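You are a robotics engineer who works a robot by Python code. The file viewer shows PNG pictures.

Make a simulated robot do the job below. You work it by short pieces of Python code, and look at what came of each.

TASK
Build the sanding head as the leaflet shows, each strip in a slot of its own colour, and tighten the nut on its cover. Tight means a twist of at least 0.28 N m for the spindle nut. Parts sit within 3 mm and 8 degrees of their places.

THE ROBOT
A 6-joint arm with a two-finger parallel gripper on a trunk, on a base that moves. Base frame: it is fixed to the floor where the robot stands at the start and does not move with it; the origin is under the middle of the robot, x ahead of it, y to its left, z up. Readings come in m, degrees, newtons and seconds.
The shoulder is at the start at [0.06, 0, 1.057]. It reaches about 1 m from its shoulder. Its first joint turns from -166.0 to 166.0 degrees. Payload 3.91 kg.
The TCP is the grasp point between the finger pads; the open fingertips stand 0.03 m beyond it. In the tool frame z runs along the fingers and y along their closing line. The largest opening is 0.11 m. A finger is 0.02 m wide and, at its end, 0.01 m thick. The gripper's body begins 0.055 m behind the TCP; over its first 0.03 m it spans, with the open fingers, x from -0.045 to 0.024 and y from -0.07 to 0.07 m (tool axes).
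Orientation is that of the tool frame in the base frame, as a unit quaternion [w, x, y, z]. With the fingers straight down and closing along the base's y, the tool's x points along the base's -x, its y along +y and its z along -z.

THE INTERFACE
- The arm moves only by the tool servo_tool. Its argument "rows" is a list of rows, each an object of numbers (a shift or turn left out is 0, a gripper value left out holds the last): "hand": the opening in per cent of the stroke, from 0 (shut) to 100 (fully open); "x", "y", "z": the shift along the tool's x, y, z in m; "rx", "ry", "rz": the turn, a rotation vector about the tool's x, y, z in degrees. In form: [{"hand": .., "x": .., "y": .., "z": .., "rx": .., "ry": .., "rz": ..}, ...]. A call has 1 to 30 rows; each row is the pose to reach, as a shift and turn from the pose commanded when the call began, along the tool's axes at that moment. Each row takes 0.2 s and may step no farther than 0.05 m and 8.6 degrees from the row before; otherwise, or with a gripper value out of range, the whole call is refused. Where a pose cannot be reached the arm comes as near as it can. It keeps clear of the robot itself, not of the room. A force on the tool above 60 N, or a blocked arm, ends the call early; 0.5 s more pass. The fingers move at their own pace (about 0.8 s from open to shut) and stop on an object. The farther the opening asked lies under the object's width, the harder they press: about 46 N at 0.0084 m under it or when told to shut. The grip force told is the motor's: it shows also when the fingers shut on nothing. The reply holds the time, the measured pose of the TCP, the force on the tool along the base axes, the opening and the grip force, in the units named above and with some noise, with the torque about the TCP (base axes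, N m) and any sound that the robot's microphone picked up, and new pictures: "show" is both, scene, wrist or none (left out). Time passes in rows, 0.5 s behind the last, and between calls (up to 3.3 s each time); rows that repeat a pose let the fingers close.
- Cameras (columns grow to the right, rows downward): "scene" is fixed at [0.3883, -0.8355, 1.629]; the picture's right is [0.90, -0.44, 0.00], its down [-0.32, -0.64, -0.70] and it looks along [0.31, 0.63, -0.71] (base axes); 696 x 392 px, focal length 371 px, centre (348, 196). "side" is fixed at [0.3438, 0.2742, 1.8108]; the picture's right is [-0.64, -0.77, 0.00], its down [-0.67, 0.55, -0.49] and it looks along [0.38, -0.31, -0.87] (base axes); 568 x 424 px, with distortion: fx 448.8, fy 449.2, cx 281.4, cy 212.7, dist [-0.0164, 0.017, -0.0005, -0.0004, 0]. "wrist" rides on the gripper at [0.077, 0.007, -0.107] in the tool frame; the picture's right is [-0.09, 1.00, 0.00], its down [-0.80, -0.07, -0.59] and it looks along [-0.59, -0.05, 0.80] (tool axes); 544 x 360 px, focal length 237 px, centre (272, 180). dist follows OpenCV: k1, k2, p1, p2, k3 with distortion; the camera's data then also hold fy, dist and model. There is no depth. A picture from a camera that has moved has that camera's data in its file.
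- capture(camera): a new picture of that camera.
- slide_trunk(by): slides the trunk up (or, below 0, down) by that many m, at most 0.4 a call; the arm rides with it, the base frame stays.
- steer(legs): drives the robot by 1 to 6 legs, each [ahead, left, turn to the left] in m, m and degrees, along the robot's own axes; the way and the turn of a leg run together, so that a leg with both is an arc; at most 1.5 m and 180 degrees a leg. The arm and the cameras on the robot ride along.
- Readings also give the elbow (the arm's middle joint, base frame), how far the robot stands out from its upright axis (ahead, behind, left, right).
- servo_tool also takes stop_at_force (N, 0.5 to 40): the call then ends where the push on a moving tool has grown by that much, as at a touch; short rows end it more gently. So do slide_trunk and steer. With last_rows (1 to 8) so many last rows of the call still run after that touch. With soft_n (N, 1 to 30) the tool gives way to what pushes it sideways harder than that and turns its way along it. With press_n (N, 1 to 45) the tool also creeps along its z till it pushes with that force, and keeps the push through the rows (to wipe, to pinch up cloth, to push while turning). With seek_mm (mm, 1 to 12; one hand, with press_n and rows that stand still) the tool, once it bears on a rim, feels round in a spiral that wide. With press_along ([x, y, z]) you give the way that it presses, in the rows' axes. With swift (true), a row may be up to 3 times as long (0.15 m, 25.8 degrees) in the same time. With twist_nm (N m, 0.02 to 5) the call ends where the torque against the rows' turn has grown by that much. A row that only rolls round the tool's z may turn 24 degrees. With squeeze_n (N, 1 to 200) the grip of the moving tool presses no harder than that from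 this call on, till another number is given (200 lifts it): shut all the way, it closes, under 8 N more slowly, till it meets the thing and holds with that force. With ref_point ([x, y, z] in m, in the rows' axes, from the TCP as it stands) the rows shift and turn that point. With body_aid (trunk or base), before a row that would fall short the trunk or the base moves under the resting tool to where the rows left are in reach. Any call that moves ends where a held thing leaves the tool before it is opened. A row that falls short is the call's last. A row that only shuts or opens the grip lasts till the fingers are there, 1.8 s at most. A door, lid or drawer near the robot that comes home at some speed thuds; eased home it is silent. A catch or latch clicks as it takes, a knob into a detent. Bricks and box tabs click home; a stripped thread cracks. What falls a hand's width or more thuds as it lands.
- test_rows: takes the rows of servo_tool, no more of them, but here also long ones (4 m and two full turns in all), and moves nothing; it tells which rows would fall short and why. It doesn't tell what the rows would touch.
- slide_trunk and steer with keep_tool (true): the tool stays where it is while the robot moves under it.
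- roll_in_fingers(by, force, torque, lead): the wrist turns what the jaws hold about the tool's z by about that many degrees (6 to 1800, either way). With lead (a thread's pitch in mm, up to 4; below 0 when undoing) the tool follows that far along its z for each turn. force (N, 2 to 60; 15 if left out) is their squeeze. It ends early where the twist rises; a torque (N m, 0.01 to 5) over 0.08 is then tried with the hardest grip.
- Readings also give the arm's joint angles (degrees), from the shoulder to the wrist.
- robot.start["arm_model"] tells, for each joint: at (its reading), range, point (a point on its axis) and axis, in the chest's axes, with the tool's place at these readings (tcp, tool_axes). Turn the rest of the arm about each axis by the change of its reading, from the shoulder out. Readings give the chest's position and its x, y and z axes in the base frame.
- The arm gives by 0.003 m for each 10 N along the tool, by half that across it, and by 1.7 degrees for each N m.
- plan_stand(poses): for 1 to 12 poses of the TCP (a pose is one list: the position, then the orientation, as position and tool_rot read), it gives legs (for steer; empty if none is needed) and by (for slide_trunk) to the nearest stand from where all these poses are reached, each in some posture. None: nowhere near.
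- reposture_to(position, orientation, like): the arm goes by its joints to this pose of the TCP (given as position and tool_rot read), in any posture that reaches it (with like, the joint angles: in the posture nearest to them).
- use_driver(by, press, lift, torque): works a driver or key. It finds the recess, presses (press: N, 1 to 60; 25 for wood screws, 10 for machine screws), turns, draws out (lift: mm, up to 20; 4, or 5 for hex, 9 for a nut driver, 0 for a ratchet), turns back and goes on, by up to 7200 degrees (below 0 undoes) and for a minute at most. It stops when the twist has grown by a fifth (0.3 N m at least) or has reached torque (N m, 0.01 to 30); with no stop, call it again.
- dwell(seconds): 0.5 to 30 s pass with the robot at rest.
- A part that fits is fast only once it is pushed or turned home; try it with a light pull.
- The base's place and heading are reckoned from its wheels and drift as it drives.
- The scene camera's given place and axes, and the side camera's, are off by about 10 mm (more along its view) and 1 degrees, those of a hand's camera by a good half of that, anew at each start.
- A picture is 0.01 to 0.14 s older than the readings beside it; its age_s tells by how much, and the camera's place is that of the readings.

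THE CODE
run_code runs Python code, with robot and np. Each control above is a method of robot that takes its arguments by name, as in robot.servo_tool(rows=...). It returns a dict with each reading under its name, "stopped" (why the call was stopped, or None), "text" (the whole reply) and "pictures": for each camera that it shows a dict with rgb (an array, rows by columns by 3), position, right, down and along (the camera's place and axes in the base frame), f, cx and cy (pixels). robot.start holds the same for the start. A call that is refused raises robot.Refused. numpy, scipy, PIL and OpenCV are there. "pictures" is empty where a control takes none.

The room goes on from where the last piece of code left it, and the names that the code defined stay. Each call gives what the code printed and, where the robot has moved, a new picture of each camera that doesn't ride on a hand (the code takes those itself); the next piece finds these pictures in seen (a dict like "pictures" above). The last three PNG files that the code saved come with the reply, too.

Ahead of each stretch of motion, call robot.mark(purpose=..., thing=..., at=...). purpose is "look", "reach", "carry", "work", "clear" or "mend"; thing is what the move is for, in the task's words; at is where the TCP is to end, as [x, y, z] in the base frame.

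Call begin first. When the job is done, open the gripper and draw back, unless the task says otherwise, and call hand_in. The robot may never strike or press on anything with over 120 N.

Request:
begin()

```text
The code runs in /workdir/runs/start0.
t: 0.0
position: [0.4363, -0.2451, 0.9975]
tool_rot: [-0.001, 0.001, 1.0, 0.0]
wrist_force: [-0.5, -0.1, 0.1]
torque: [0.03, 0.04, 0.01]
gripper_width: 0.11
grip_force: 0.1
joint angles: [24.5, 30.9, 0.0, 94.2, 0.0, 54.9, -24.5]
elbow: [0.2218, -0.0735, 1.4515]
trunk travel left (down, up): [-0.472, 0.068]
robot x, y, heading: [-0.0002, -0.0014, 0.1]
stands out: [0.521, 0.28, 0.28, 0.314]
chest position: [0.0007, -0.0005, 1.0571]
chest axes: [[1.0, 0.0, -0.0008], [0.0, 1.0, 0.0007], [0.0008, -0.0007, 1.0]]
at 0 s; pictures: scene, side
```

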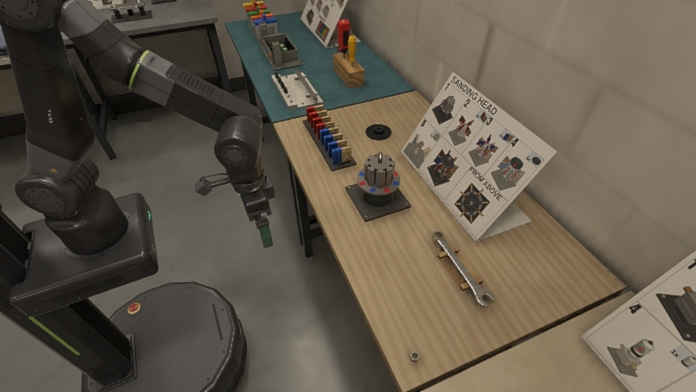

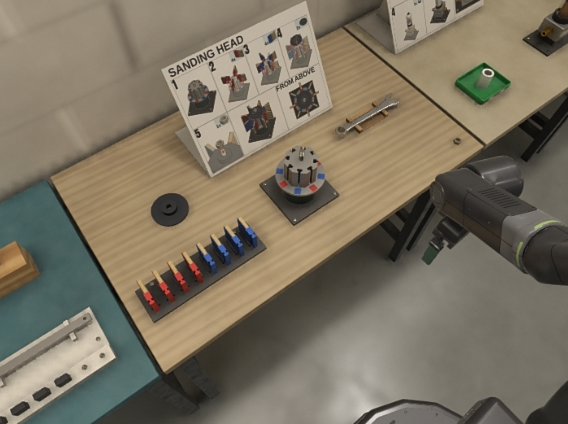

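```python
from PIL import Image
import cv2, json
s=robot.start
print({k:v for k,v in s.items() if k not in('pictures','text')})
for k,p in s['pictures'].items():
    print(k,{a:b for a,b in p.items() if a!='rgb'})
def crop(p,box,sc,name):
    im=Image.fromarray(p['rgb'] if isinstance(p,dict) else p).crop(box)
    im=im.resize((int(im.width*sc),int(im.height*sc)),Image.BICUBIC); im.save(name)
w=robot.capture(camera='wrist')
print(w['text'])
pw=w['pictures']['wrist']
print({a:b for a,b in pw.items() if a!='rgb'})
crop(pw,(0,0,544,360),2,'w.png')
crop(s['pictures']['side'],(150,0,350,190),6,'a.png')
crop(s['pictures']['scene'],(390,60,570,250),6,'b.png')
```

```text
{'stopped': None, 't': 0.0, 'position': [0.4363, -0.2451, 0.9975], 'tool_rot': [-0.001, 0.001, 1.0, 0.0], 'wrist_force': [-0.5, -0.1, 0.1], 'torque': [0.03, 0.04, 0.01], 'gripper_width': 0.11, 'grip_force': 0.1, 'joint angles': [24.5, 30.9, 0.0, 94.2, 0.0, 54.9, -24.5], 'elbow': [0.2218, -0.0735, 1.4515], 'trunk travel left (down, up)': [-0.472, 0.068], 'robot x, y, heading': [-0.0002, -0.0014, 0.1], 'stands out': [0.521, 0.28, 0.28, 0.314], 'chest position': [0.0007, -0.0005, 1.0571], 'chest axes': [[1.0, 0.0, -0.0008], [0.0, 1.0, 0.0007], [0.0008, -0.0007, 1.0]], 'arm_model': {'at': [24.54, 30.86, 0.0, 94.24, 0.0, 54.9, -24.54], 'range': [[-164.0, 164.0], [-84.0, 118.0], [0.0, 0.0], [2.0, 152.0], [-164.0, 164.0], [-115.0, 115.0], [-172.0, 172.0]], 'point': [[0.0593, 0.0006, -0.1798], [0.0591, 0.0007, 0.0002], [0.1192, -0.0267, 0.111], [0.2204, -0.0728, 0.3951], [0.2801, -0.1, 0.288], [0.4354, -0.2425, 0.1475], [0.4354, -0.2426, 0.0775]], 'axis': [[0.0008, -0.0007, -1.0], [0.4153, 0.9097, -0.0003], [0.0, 0.0, 0.0], [0.4153, 0.9097, -0.0003], [0.7447, -0.3401, -0.5742], [0.4152, 0.9097, -0.0004], [0.0008, -0.0008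, -1.0]], 'slides': [False, False, False, False, False, False, False], 'tcp': [0.4355, -0.2427, -0.0575], 'tool_axes': [[-1.0, 0.0, -0.0008], [0.0, 1.0, -0.0008], [0.0008, -0.0008, -1.0]]}}
scene {'position': array([ 0.3883, -0.8355,  1.629 ]), 'right': array([ 0.8956, -0.4448,  0.    ]), 'down': array([-0.3177, -0.6398, -0.6998]), 'along': array([ 0.3112,  0.6267, -0.7144]), 'f': 370.7, 'cx': 348.0, 'cy': 196.0, 'age_s': 0.035}
wrist {'position': array([ 0.3593, -0.2373,  1.1059]), 'right': array([ 8.850e-02,  9.961e-01, -6.000e-04]), 'down': array([ 0.802 , -0.0709,  0.593 ]), 'along': array([ 0.5907, -0.053 , -0.8052]), 'f': 236.6, 'cx': 272.0, 'cy': 180.0, 'age_s': 0.029}
side {'position': array([0.3438, 0.2742, 1.8108]), 'right': array([-0.6356, -0.772 ,  0.    ]), 'down': array([-0.6723,  0.5535, -0.4917]), 'along': array([ 0.3796, -0.3125, -0.8708]), 'f': 448.8, 'cx': 281.4, 'cy': 212.7, 'fy': 449.2, 'dist': array([-0.0164,  0.017 , -0.0005, -0.0004,  0.    ]), 'model': 'radial', 'age_s': 0.029}
taken
{'position': array([ 0.3593, -0.2373,  1.1059]), 'right': array([ 8.850e-02,  9.961e-01, -6.000e-04]), 'down': array([ 0.802 , -0.0709,  0.593 ]), 'along': array([ 0.5907, -0.053 , -0.8052]), 'f': 236.6, 'cx': 272.0, 'cy': 180.0, 'age_s': 0.029}
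at 0 s; pictures: w.png, a.png, b.png
```

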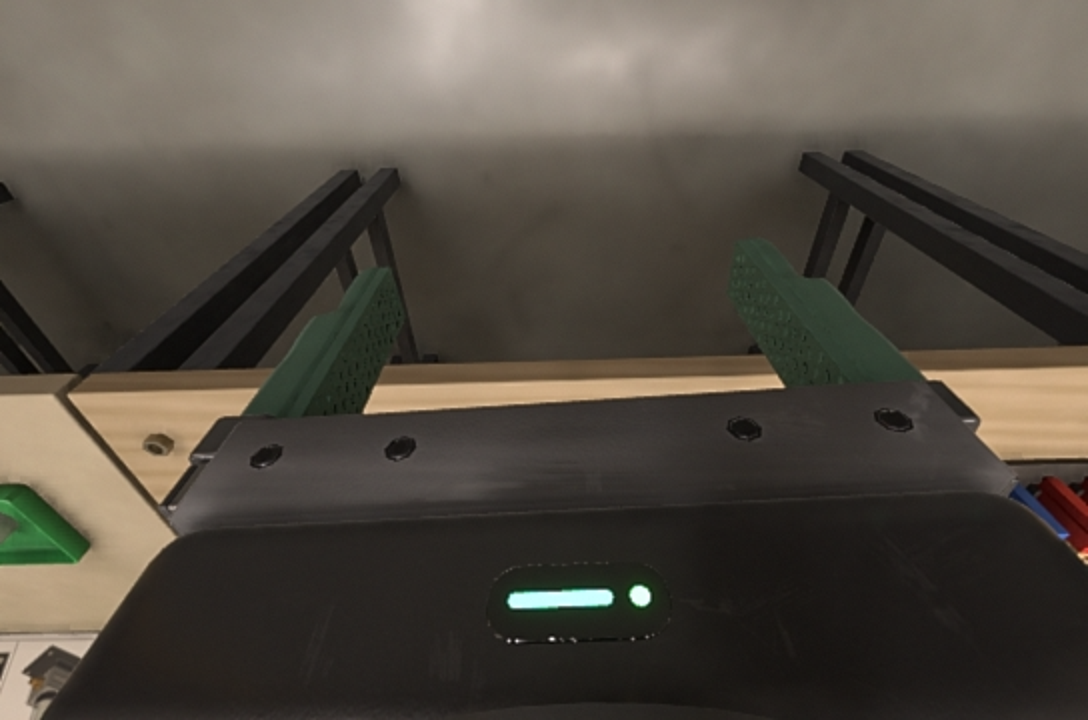

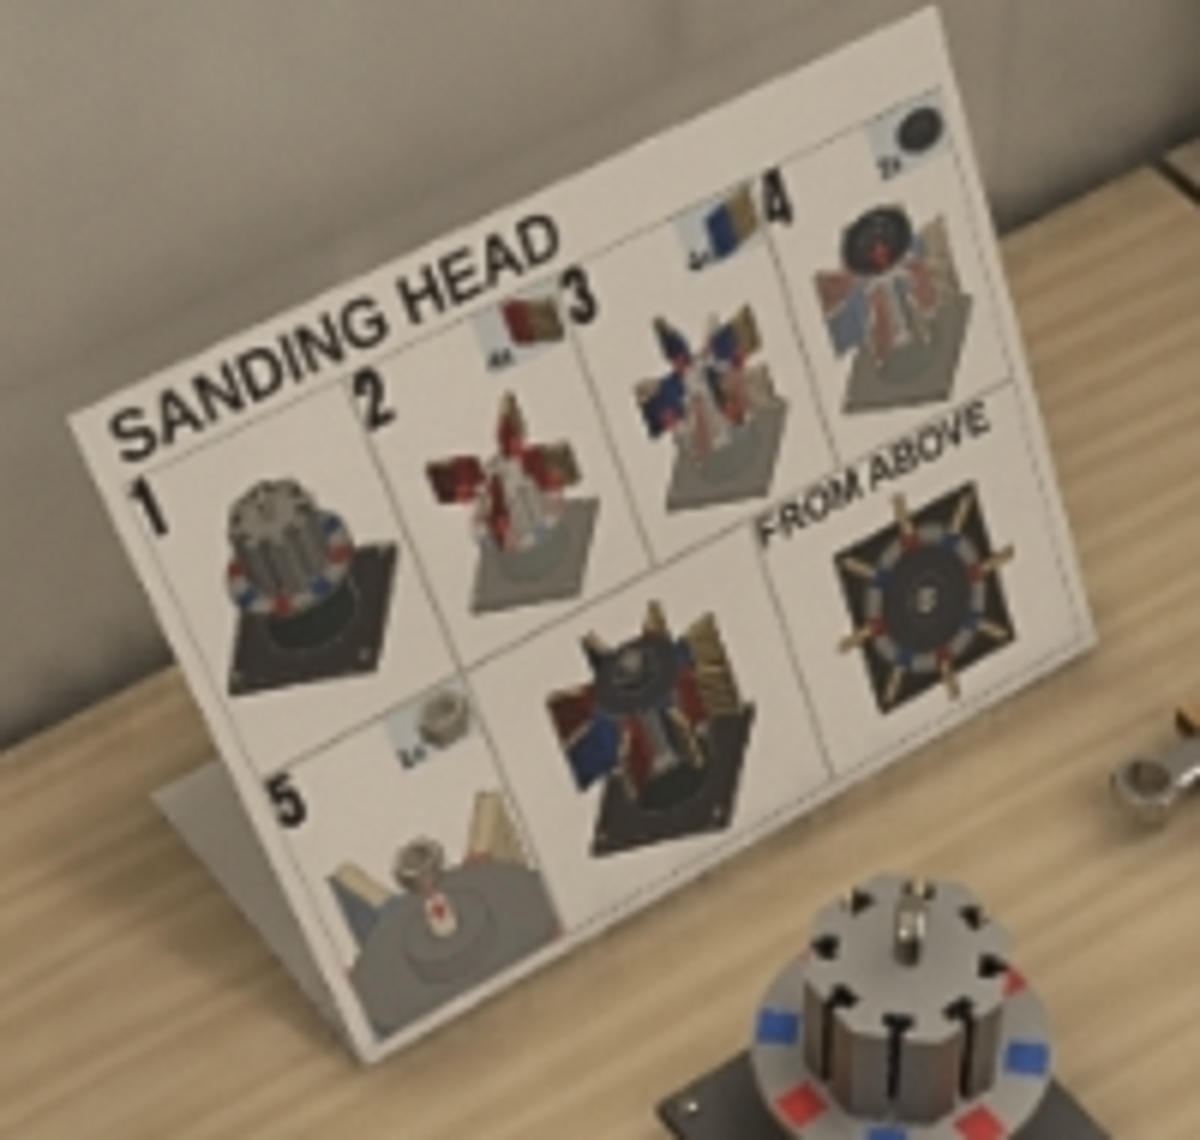

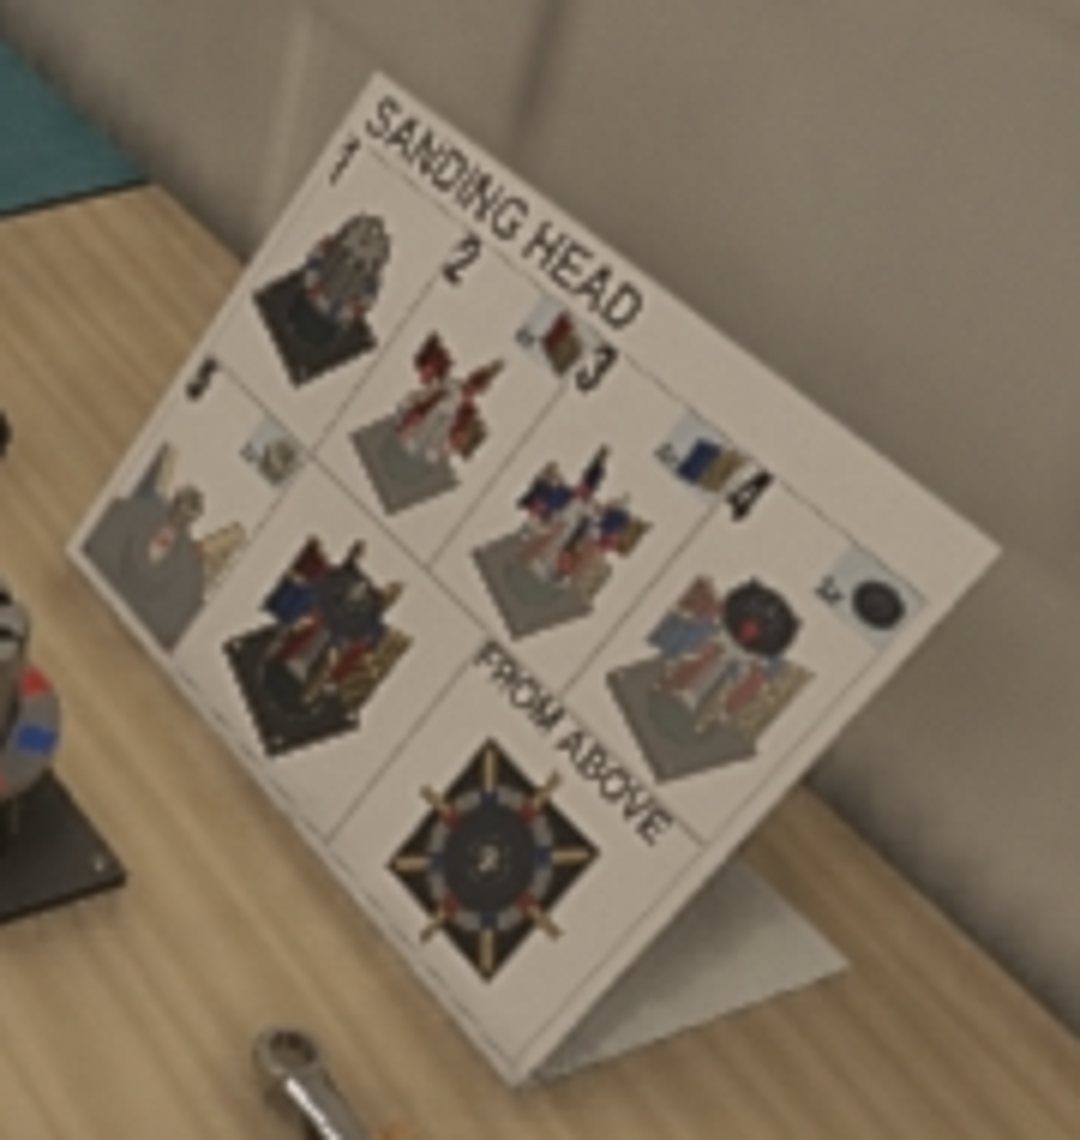

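```python
def avg(cam,n=8):
    ps=[robot.capture(camera=cam)['pictures'][cam] for _ in range(n)]
    p=dict(ps[-1]); p['rgb']=np.clip(np.mean([q['rgb'].astype(float) for q in ps],0)+.5,0,255).astype(np.uint8)
    for k in('position','right','down','along'): p[k]=np.mean([q[k] for q in ps],0)
    return p
S0=avg('scene',12); D0=avg('side',12)
def crop(p,box,sc,name,gain=1.0,gamma=1.0):
    a=p['rgb'] if isinstance(p,dict) else p
    a=(np.clip((a/255.*gain),0,1)**gamma*255).astype(np.uint8)
    im=Image.fromarray(a).crop(box)
    im=im.resize((int(im.width*sc),int(im.height*sc)),Image.LANCZOS); im.save(name)
crop(D0,(125,185,285,335),7,'a.png',1.2)
crop(D0,(250,130,350,230),10,'b.png',1.2)
crop(S0,(290,95,420,230),8,'c.png',1.3)
```

```text
at 0 s; pictures: a.png, b.png, c.png
```

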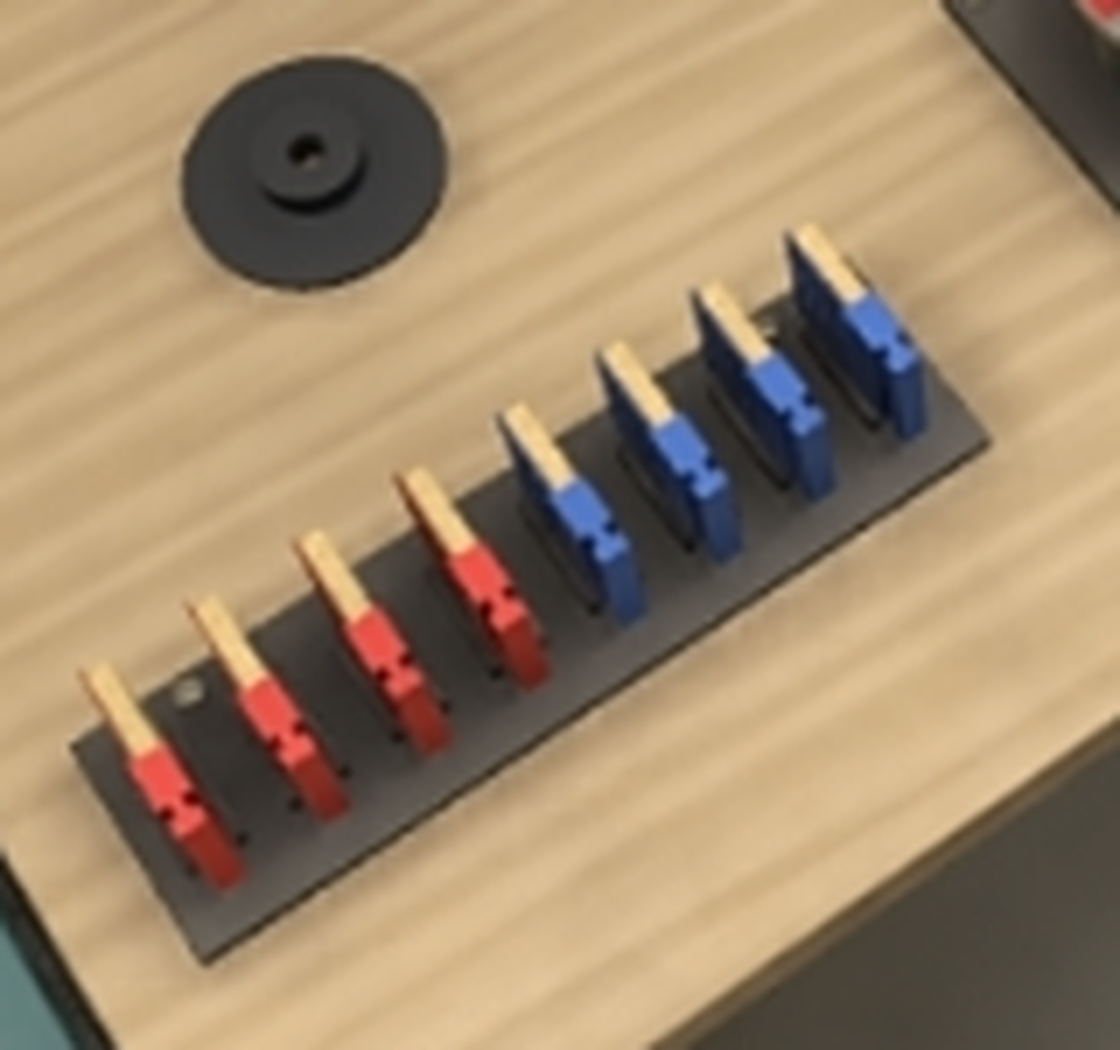

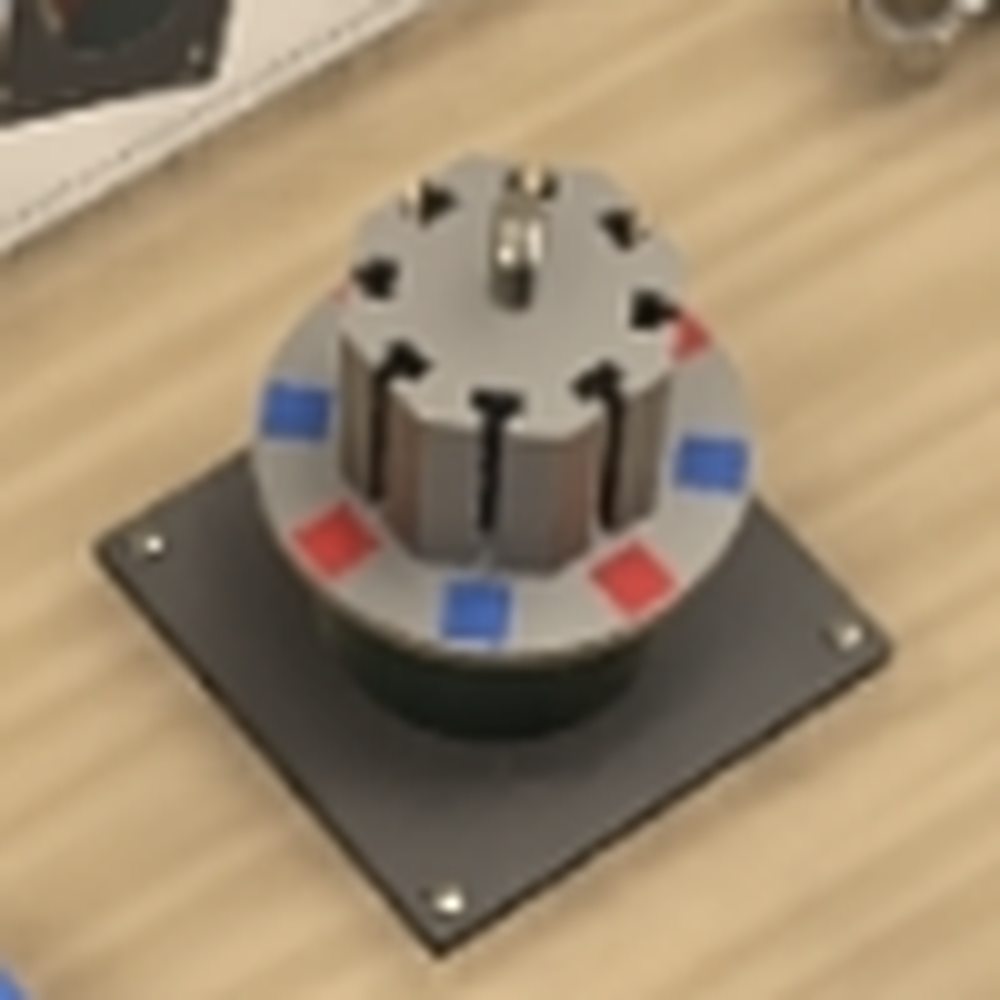

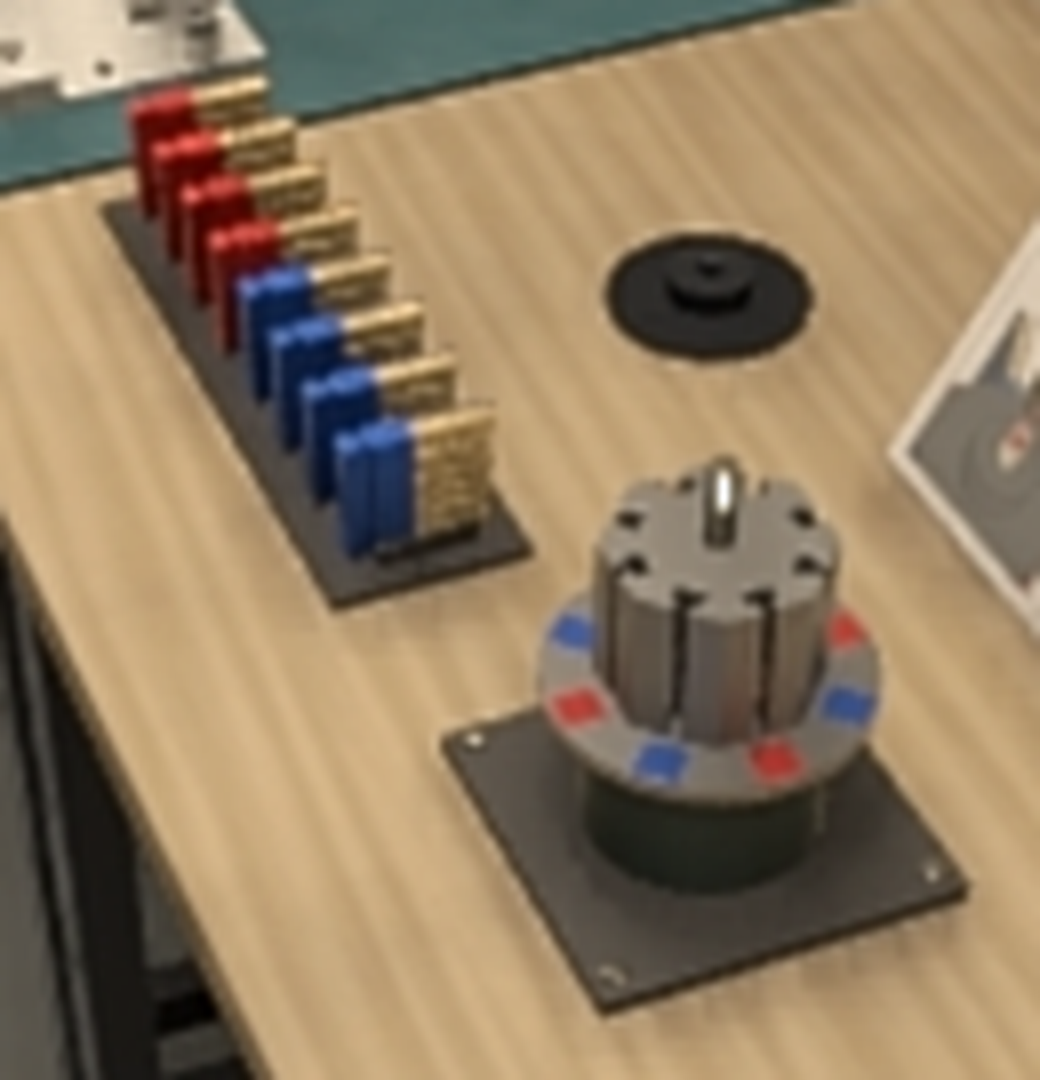

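```python
from scipy.spatial.transform import Rotation as Rot, Slerp
from scipy.optimize import least_squares
np.set_printoptions(precision=4,suppress=True,linewidth=150)
def camR(p):
    M=np.array([p['right'],p['down'],p['along']],float).T
    u,_,vt=np.linalg.svd(M); return u@vt
def ray(p,u,v):
    fx=p['f']; fy=p.get('fy',fx)
    if 'dist' in p:
        K=np.array([[fx,0,p['cx']],[0,fy,p['cy']],[0,0,1.]])
        x,y=cv2.undistortPoints(np.array([[[u,v]]],float),K,np.array(p['dist'],float))[0,0]
    else: x,y=(u-p['cx'])/fx,(v-p['cy'])/fy
    d=camR(p)@np.array([x,y,1]); return np.array(p['position'],float),d/np.linalg.norm(d)
def proj(p,X):
    X=np.atleast_2d(np.array(X,float)); c=(X-p['position'])@camR(p)
    x=c[:,0]/c[:,2]; y=c[:,1]/c[:,2]
    if 'dist' in p:
        k1,k2,p1,p2,k3=p['dist']; r2=x*x+y*y; q=1+k1*r2+k2*r2**2+k3*r2**3
        x,y=x*q+2*p1*x*y+p2*(r2+2*x*x), y*q+p1*(r2+2*y*y)+2*p2*x*y
    return np.c_[x*p['f']+p['cx'],y*p.get('fy',p['f'])+p['cy']]
def tri(obs):
    A=np.zeros((3,3));b=np.zeros(3);rs=[]
    for p,u,v in obs:
        o,d=ray(p,u,v); M=np.eye(3)-np.outer(d,d); A+=M;b+=M@o;rs.append((o,M))
    X=np.linalg.solve(A,b); return X,[round(np.linalg.norm(M@(X-o)),4) for o,M in rs]
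def onz(p,u,v,z):
    o,d=ray(p,u,v); return o+d*(z-o[2])/d[2]
A=lambda x,y:(D0,125+x/7,185+y/7)
B=lambda x,y:(D0,250+x/10,130+y/10)
C=lambda x,y:(S0,290+x/8,95+y/8)
pts={'spindle base':[B(512,292),C(718,538)],'spindle top':[B(522,215),C(724,468)],
'plate -x+y':[B(440,945),C(443,738)],'plate -x-y':[B(892,648),C(605,1005)],
'screw1':[B(450,902),C(474,740)],'screw2':[B(846,634),C(610,975)],
'cover hole':[A(307,152),C(710,268)],
'rack -x+y':[A(205,962),C(102,205)],'rack -x-y':[A(990,438),C(335,603)],
'blue8 foot':[A(903,358),C(349,440)],'blue8 tip':[A(806,228),C(494,412)],
'red1 foot':[A(186,818),C(138,105)],'red1 tip':[A(96,666),C(266,82)],
'mark red -x':[B(632,578),C(577,706)],'mark blue':[B(476,610),C(573,631)],'mark blue2':[B(712,464),C(660,763)],
'nut':[(D0,457.5,141),(S0,414.5,356.5)],'ring':[(D0,341,131),(S0,438.5,235.5)],
'leaf TL':[(D0,150+68/6,415/6),(S0,390+376/6,60+70/6)],'leaf TR':[(D0,150+935/6,5/6),(S0,390+1002/6,60+550/6)],
'leaf BL':[(D0,150+368/6,1065/6),(S0,390+68/6,60+548/6)],'leaf BR':[(D0,150+1098/6,645/6),(S0,390+513/6,60+1085/6)],
}
for k,o in pts.items(): print(k,*tri(o))
crop(D0,(325,80,475,160),7,'a.png',1.2)
crop(S0,(395,220,505,375),7,'b.png',1.3)
crop(D0,(160,0,340,180),6,'c.png',1.2)
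```

```text
spindle base [ 0.8115 -0.1655  0.951 ] [np.float64(0.0095), np.float64(0.0095)]
spindle top [ 0.8107 -0.166   0.9823] [np.float64(0.0102), np.float64(0.0102)]
plate -x+y [ 0.7415 -0.0873  0.8162] [np.float64(0.0097), np.float64(0.0097)]
plate -x-y [ 0.7336 -0.2356  0.8154] [np.float64(0.0096), np.float64(0.0096)]
screw1 [ 0.7494 -0.0965  0.8189] [np.float64(0.0108), np.float64(0.0108)]
screw2 [ 0.7414 -0.2268  0.8196] [np.float64(0.0084), np.float64(0.0084)]
cover hole [0.9834 0.1283 0.8228] [np.float64(0.0111), np.float64(0.0111)]
rack -x+y [0.7552 0.3162 0.8126] [np.float64(0.0123), np.float64(0.0123)]
rack -x-y [0.737  0.0055 0.8142] [np.float64(0.0103), np.float64(0.0103)]
blue8 foot [0.7546 0.0263 0.8775] [np.float64(0.0108), np.float64(0.0108)]
blue8 tip [0.8168 0.0203 0.8737] [np.float64(0.011), np.float64(0.011)]
red1 foot [0.7713 0.2943 0.8758] [np.float64(0.0113), np.float64(0.0113)]
red1 tip [0.8339 0.2901 0.8726] [np.float64(0.0112), np.float64(0.0112)]
mark red -x [ 0.7595 -0.1623  0.8901] [np.float64(0.0091), np.float64(0.0091)]
mark blue [ 0.7766 -0.1268  0.8906] [np.float64(0.0091), np.float64(0.0091)]
mark blue2 [ 0.7724 -0.2004  0.8893] [np.float64(0.0091), np.float64(0.0091)]
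nut [ 0.6504 -0.6185  0.8097] [np.float64(0.0068), np.float64(0.0068)]
ring [ 0.8812 -0.3799  0.8262] [np.float64(0.01), np.float64(0.01)]
leaf TL [ 1.1447 -0.0206  1.0766] [np.float64(0.0094), np.float64(0.0094)]
leaf TR [ 1.1202 -0.4433  1.0764] [np.float64(0.0099), np.float64(0.0099)]
leaf BL [ 0.995  -0.0109  0.8117] [np.float64(0.0111), np.float64(0.0111)]
leaf BR [ 0.9691 -0.4325  0.8124] [np.float64(0.0104), np.float64(0.0104)]
at 0 s; pictures: a.png, b.png, c.png
```

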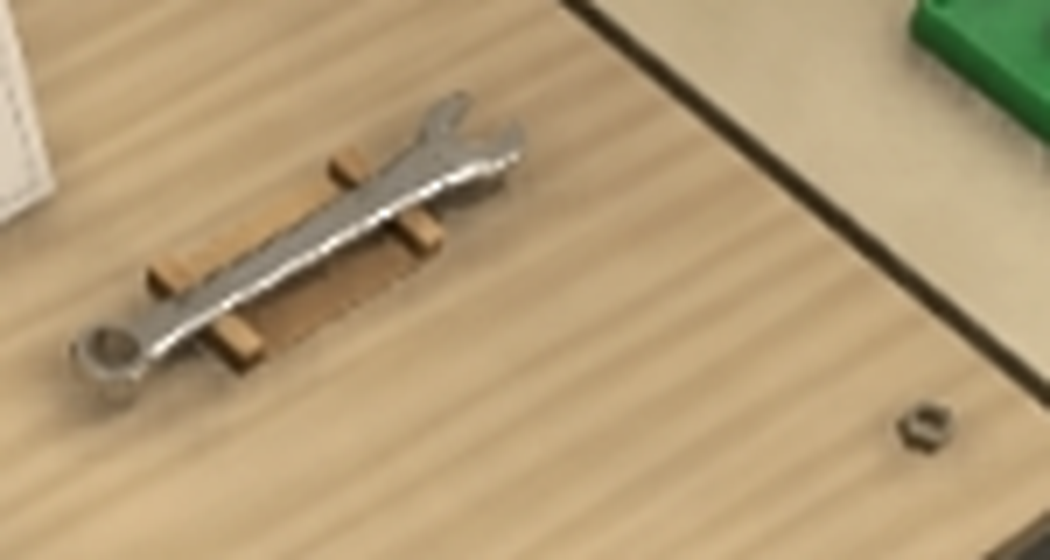

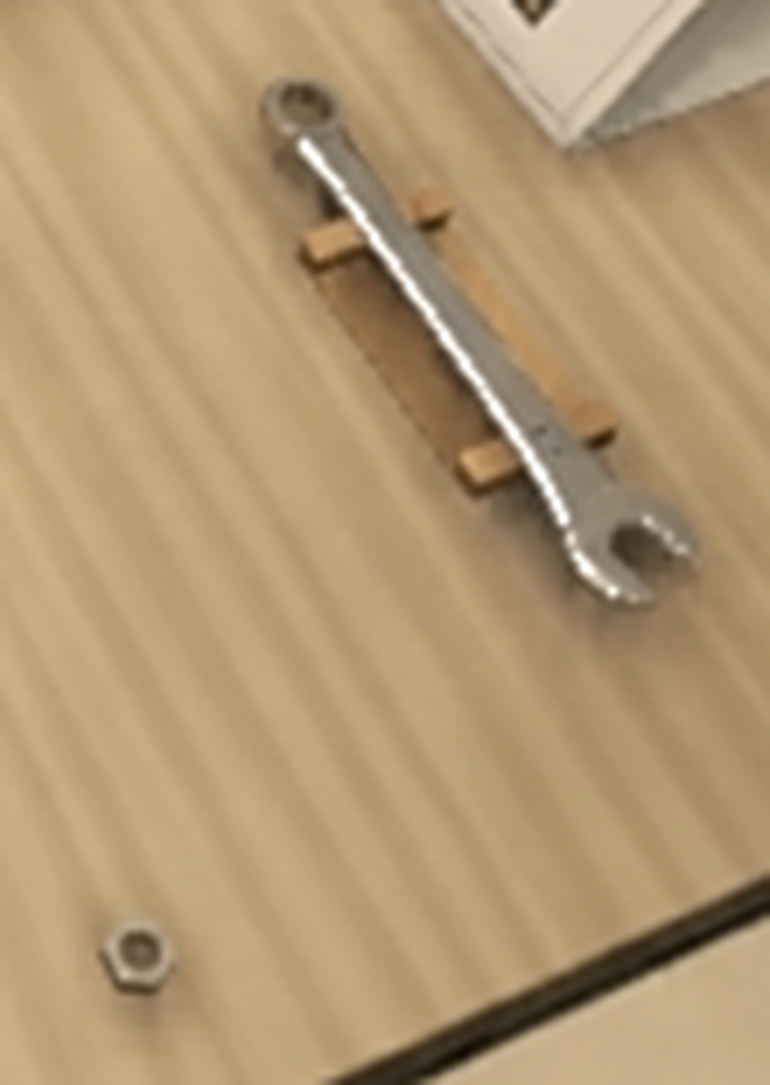

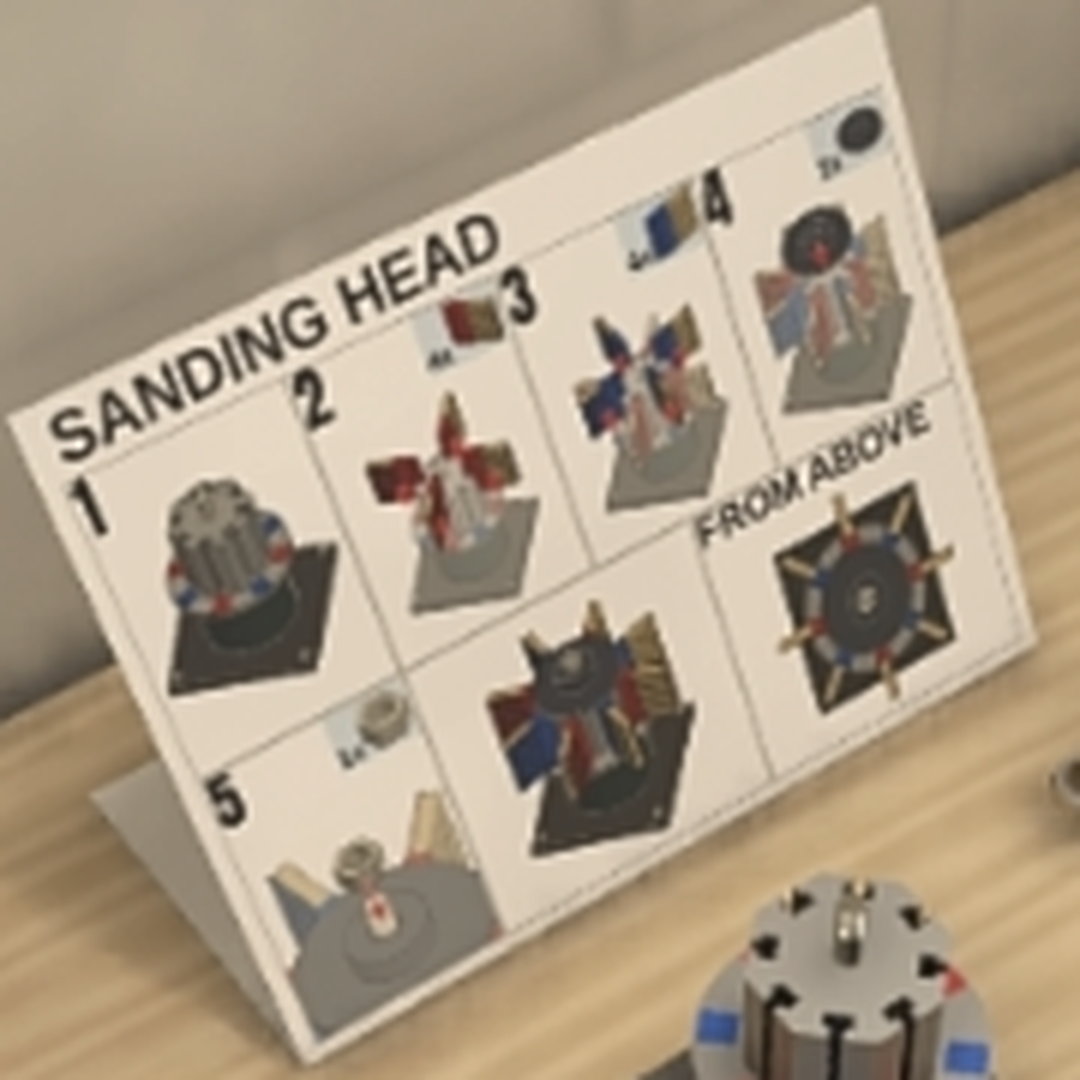

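```python
for k,o in {'tbl near-right':[(D0,484,146),(S0,404,392)],'tbl near-left':[(D0,164,373),(S0,273,124)],'tbl far-left':[(D0,51,178),(S0,416,91)],'tbl far-right':[(D0,343,27),(S0,626,286)]}.items(): print(k,*tri(o))
print('tips',proj(S0,[[.4363,-.2451-.06,.9675],[.4363,-.2451+.06,.9675]]),proj(D0,[[.4363,-.2451-.06,.9675],[.4363,-.2451+.06,.9675]]))
for z in (0.8,0.87): print('chest corner',onz(S0,157,252,z),onz(S0,142,194,z))
R0=np.diag([-1.,1,-1])
def Rz(d): return Rot.from_euler('z',d,degrees=True).as_matrix()
def Ryaw(d): return Rz(d)@R0
def quat(R): q=Rot.from_matrix(R).as_quat(); return [float(q[3]),float(q[0]),float(q[1]),float(q[2])]
def q2R(q): return Rot.from_quat([q[1],q[2],q[3],q[0]]).as_matrix()
P=[[.785,.29,.87]+quat(Ryaw(-3)),[.98,.13,.85]+quat(Ryaw(0)),[.65,-.62,.84]+quat(Ryaw(0)),[.86,-.168,1.03]+quat(Ryaw(-3)),[.76,-.163,1.03]+quat(Ryaw(177)),[.87,-.49,.85]+quat(Ryaw(90))]
print(robot.plan_stand(poses=P))
print(robot.capture(camera='wrist').keys())
crop(S0,(0,100,350,392),3,'a.png',1.6)
crop(D0,(380,120,568,424),3,'b.png',1.4)
```

```text
tbl near-right [ 0.5931 -0.6674  0.8039] [np.float64(0.007), np.float64(0.007)]
tbl near-left [0.6495 0.3588 0.8046] [np.float64(0.0115), np.float64(0.0115)]
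tbl far-left [1.2821 0.3246 0.7978] [np.float64(0.0115), np.float64(0.0115)]
tbl far-right [ 1.2145 -0.7076  0.8083] [np.float64(0.0102), np.float64(0.0102)]
tips [[260.7763 244.9552]
 [246.0011 209.0455]] [[464.3035 227.6594]
 [426.4915 260.9076]]
chest corner [ 0.1879 -0.068   0.8   ] [0.1728 0.188  0.8   ]
chest corner [ 0.2048 -0.1328  0.87  ] [0.191  0.1016 0.87  ]
{'stopped': None, 'text': 'legs: [[0.375, -0.15, 0.0]]\nby: 0.0', 'legs': [[0.375, -0.15, 0.0]], 'by': 0.0, 'pictures': {}}
dict_keys(['stopped', 'text', 'taken', 'pictures'])
at 0 s; pictures: scene, side, a.png, b.png
```

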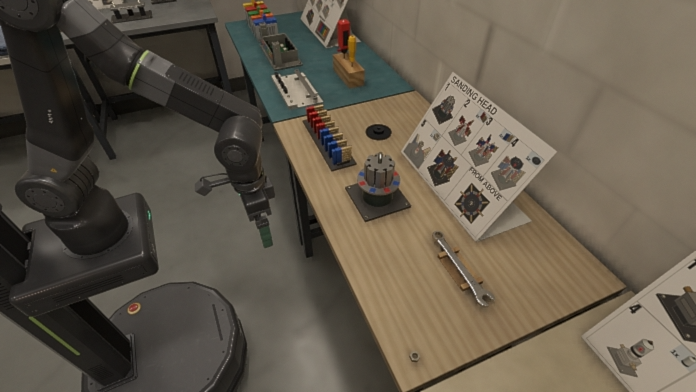

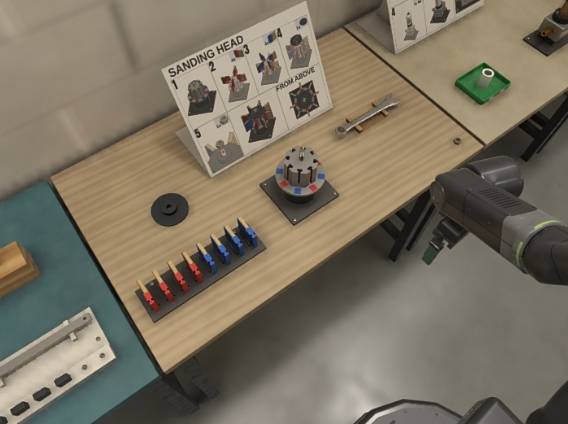

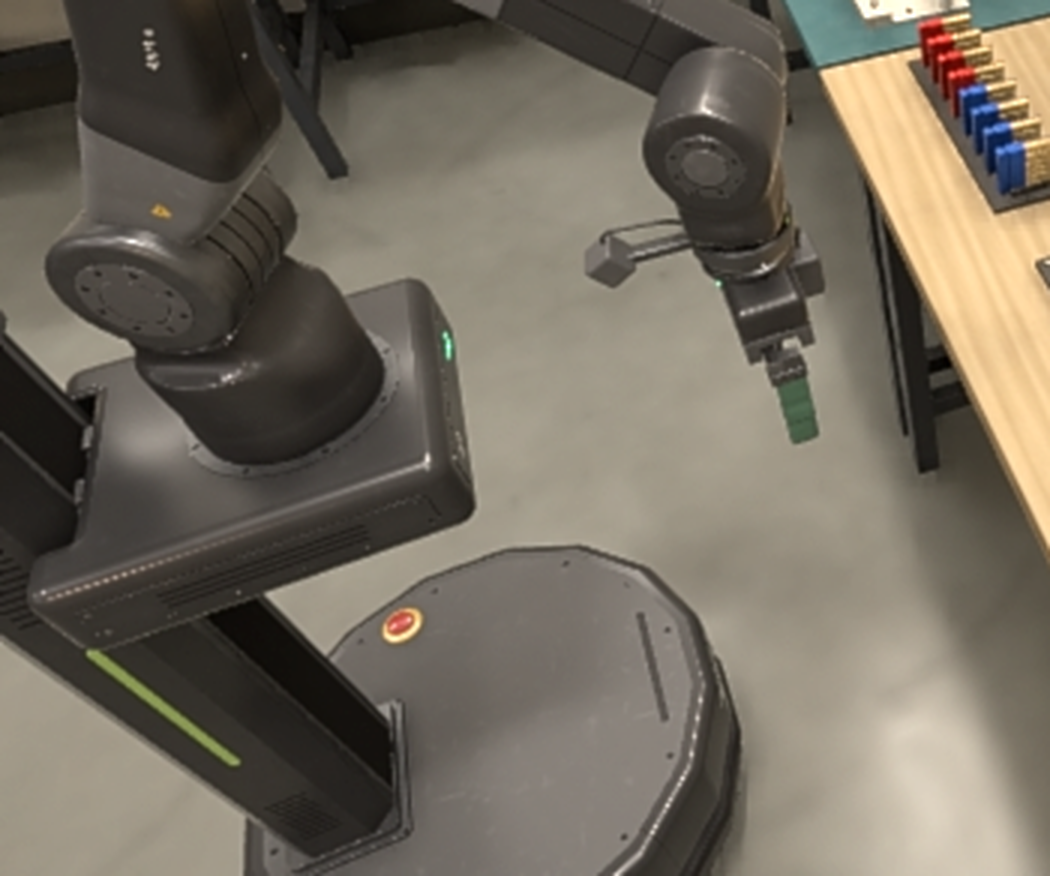

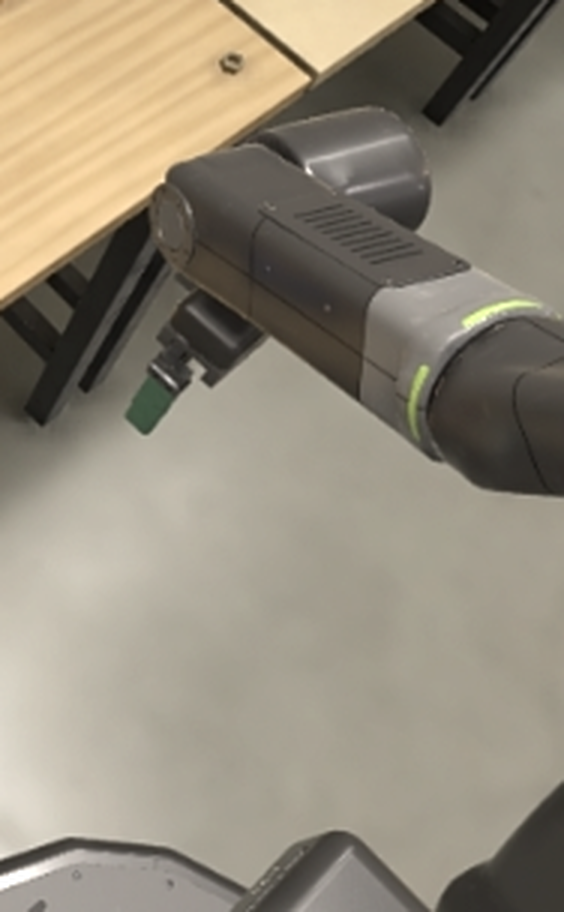

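```python
robot.mark(purpose='reach',thing='first red strip (stand at the bench)',at=[0.726,-0.425,0.998])
r=robot.steer(legs=[[0.29,-0.18,0]])
print(r['text'])
for i in range(3):
    w=robot.capture(camera='wrist'); pw=w['pictures']['wrist']; print({a:b for a,b in pw.items() if a!='rgb'})
W0=avg('wrist',8)
crop(W0,(0,0,544,360),2.5,'w.png')
```

```text
t: 2.3
position: [0.7216, -0.4244, 0.9988]
tool_rot: [-0.002, 0.002, 1.0, 0.001]
wrist_force: [-0.1, 0.0, 0.1]
torque: [0.0, -0.01, -0.02]
gripper_width: 0.11
grip_force: 0.0
joint angles: [24.5, 30.7, 0.0, 94.3, 0.0, 55.0, -24.6]
elbow: [0.5077, -0.2569, 1.4528]
trunk travel left (down, up): [-0.472, 0.068]
robot x, y, heading: [0.2911, -0.1847, -0.1]
stands out: [0.519, 0.28, 0.28, 0.313]
chest position: [0.2871, -0.1816, 1.0564]
chest axes: [[1.0, -0.0018, -0.0003], [0.0018, 1.0, 0.0003], [0.0003, -0.0003, 1.0]]
{'position': array([ 0.6447, -0.4167,  1.106 ]), 'right': array([0.0907, 0.9959, 0.0005]), 'down': array([ 0.801 , -0.0733,  0.5941]), 'along': array([ 0.5917, -0.0535, -0.8044]), 'f': 236.6, 'cx': 272.0, 'cy': 180.0, 'age_s': 0.037}
{'position': array([ 0.6447, -0.4167,  1.106 ]), 'right': array([0.0907, 0.9959, 0.0005]), 'down': array([ 0.801 , -0.0733,  0.5941]), 'along': array([ 0.5917, -0.0535, -0.8044]), 'f': 236.6, 'cx': 272.0, 'cy': 180.0, 'age_s': 0.037}
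{'position': array([ 0.6447, -0.4167,  1.106 ]), 'right': array([0.0907, 0.9959, 0.0005]), 'down': array([ 0.801 , -0.0733,  0.5941]), 'along': array([ 0.5917, -0.0535, -0.8044]), 'f': 236.6, 'cx': 272.0, 'cy': 180.0, 'age_s': 0.037}
at 2 s; pictures: scene, side, w.png
```

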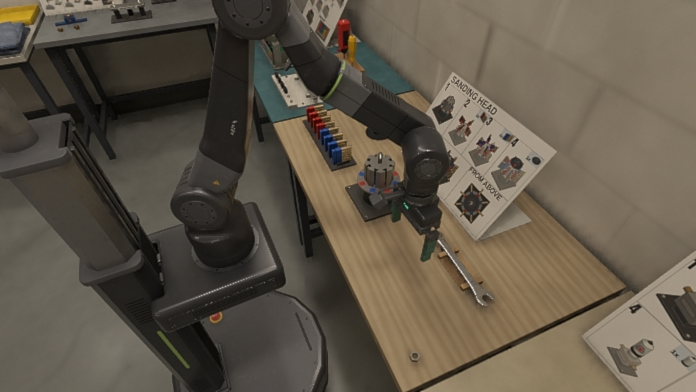

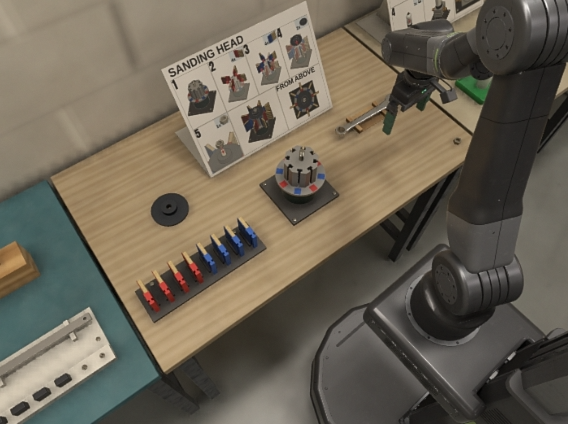

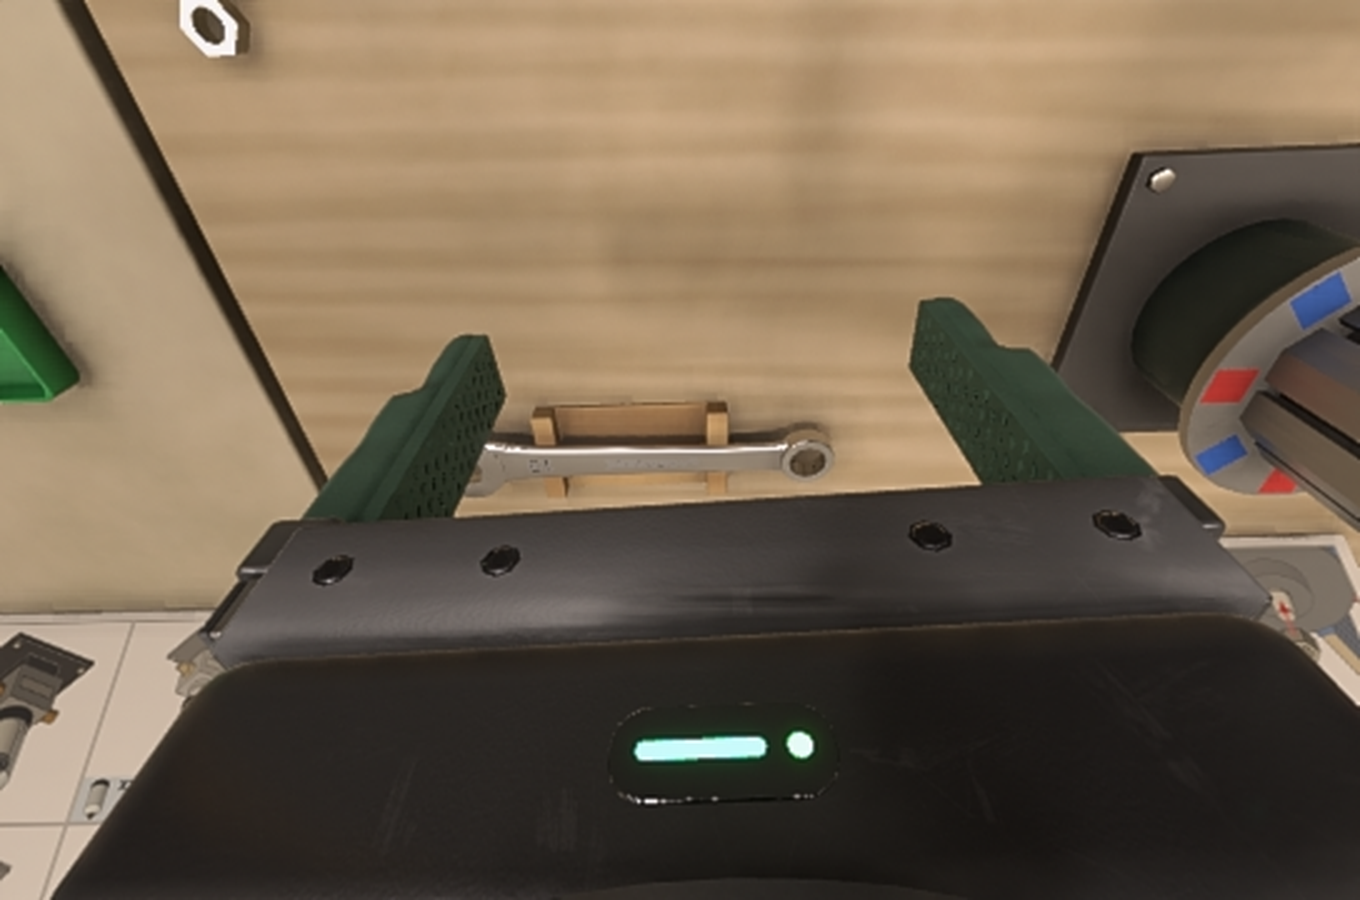

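```python
R_tc0=R0.T@camR(robot.start['pictures']['wrist']); t_tc0=np.array([0.077,0.007,-0.107])
def toolpose(p):
    R=camR(p)@R_tc0.T; return np.array(p['position'])-R@t_tc0,R
def yaw_of(R): return np.degrees(np.arctan2(-R[1,0],-R[0,0]))
def tilt_of(R): return np.degrees(R[:2,2])
LOG=[]; PICS={'W0':W0}
cmd={'p':toolpose(W0)[0],'R':toolpose(W0)[1],'yaw':yaw_of(toolpose(W0)[1])}
def row(p,R,hand=None):
    d=cmd['R'].T@(np.array(p)-cmd['p']); rv=Rot.from_matrix(cmd['R'].T@R).as_rotvec(degrees=True)
    o=dict(x=d[0],y=d[1],z=d[2],rx=rv[0],ry=rv[1],rz=rv[2]); o={k:float(v) for k,v in o.items()}
    if hand is not None: o['hand']=float(hand)
    return o
def path(wps,step=0.045,dstep=8.2,blend=0.03):
    # wps: list of (x,y,z,yaw); corners rounded; eased start and end
    k=step/dstep
    P=[np.r_[cmd['p'],cmd['yaw']*k]]+[np.r_[w[:3],w[3]*k] for w in wps]
    pts=[P[0]]
    for i in range(1,len(P)-1):
        a,b,c=P[i-1],P[i],P[i+1]; la=np.linalg.norm(b-a); lc=np.linalg.norm(c-b)
        p0=b+(a-b)/la*min(blend,la*.5); p1=b+(c-b)/lc*min(blend,lc*.5)
        for t in np.linspace(0,1,12): pts.append((1-t)**2*p0+2*t*(1-t)*b+t*t*p1)
    pts.append(P[-1]); pts=np.array(pts); d=np.diff(pts,axis=0)
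    sl=np.r_[0,np.cumsum(np.maximum(np.linalg.norm(d[:,:3],axis=1),abs(d[:,3]))+1e-12)]
    L=sl[-1]
    for n in range(1,200):
        w=np.array([min(1,(i+1)*.5,(n-i)*.4) for i in range(n)])
        if w.sum()*step>=L: break
    ss=np.cumsum(w)/w.sum()*L
    out=np.array([[np.interp(s_,sl,pts[:,j]) for j in range(4)] for s_ in ss]); out[:,3]/=k
    return out
def brief(r):
    print('t',r['t'],'pos',r['position'],'F',r['wrist_force'],'T',r['torque'],'w',r['gripper_width'],'g',r['grip_force'],'J',r['joint angles'],'stopped',r['stopped'])
    ex={k:v for k,v in r.items() if k not in robot.start and k not in('text','pictures')}
    if ex: print('   ',ex)
def send(poses,hands=None,quiet=False,**kw):
    rows=[row(q[:3],Ryaw(q[3]),None if hands is None else hands[i]) for i,q in enumerate(poses)]
    r=robot.servo_tool(rows=rows,**kw)
    q=poses[-1]; cmd.update(p=np.array(q[:3],float),R=Ryaw(q[3]),yaw=float(q[3]))
    pc=robot.capture(camera='wrist')['pictures']['wrist']; tp,tR=toolpose(pc); r['tp']=tp; r['tR']=tR
    LOG.append(dict(cmd=dict(cmd),tp=tp,tR=tR,r={k:v for k,v in r.items() if k!='pictures'}))
    if not quiet:
        brief(r); print('   cmd',cmd['p'],round(cmd['yaw'],2),'cam-based',tp,round(yaw_of(tR),2),tilt_of(tR))
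    return r
def go(wps,hand=None,hand_from=0,step=0.045,blend=0.03,**kw):
    ps=path(wps,step=step,blend=blend); assert len(ps)<=30,len(ps)
    hands=None if hand is None else [hand if i>=hand_from else None for i in range(len(ps))]
    return send(ps,hands,**kw)
def shot(name,n=8,sc=2.5,box=(0,0,544,220),gain=1.15,fn='w.png'):
    p=avg('wrist',n); PICS[name]=p; crop(p,box,sc,fn,gain); return p
print(cmd)
robot.mark(purpose='reach',thing='first red strip',at=[0.79,0.18,0.97])
r=go([(0.76,-0.33,1.04,0),(0.835,-0.168,1.04,-3)])
W1=shot('W1')
```

```text
{'p': array([ 0.7218, -0.4238,  0.9991]), 'R': array([[-1.    ,  0.0022,  0.0014],
       [ 0.0022,  1.    ,  0.001 ],
       [-0.0014,  0.001 , -1.    ]]), 'yaw': np.float64(-0.1274454547596289)}
t 5.0 pos [0.8365, -0.1681, 1.039] F [-0.6, -0.8, 0.3] T [0.01, 0.0, 0.01] w 0.11 g 0.1 J [-9.2, 31.7, 0.0, 84.5, 0.0, 63.8, 11.8] stopped None
    {"joints allow a turn about the tool's z of": [160.0, -180.0], 'tp': array([ 0.8351, -0.1676,  1.0396]), 'tR': array([[-0.9989,  0.0475, -0.0008],
       [ 0.0475,  0.9989,  0.0014],
       [ 0.0009,  0.0013, -1.    ]])}
   cmd [ 0.835 -0.168  1.04 ] -3.0 cam-based [ 0.8351 -0.1676  1.0396] -2.72 [-0.0483  0.0783]
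at 5 s; pictures: scene, side, w.png
```

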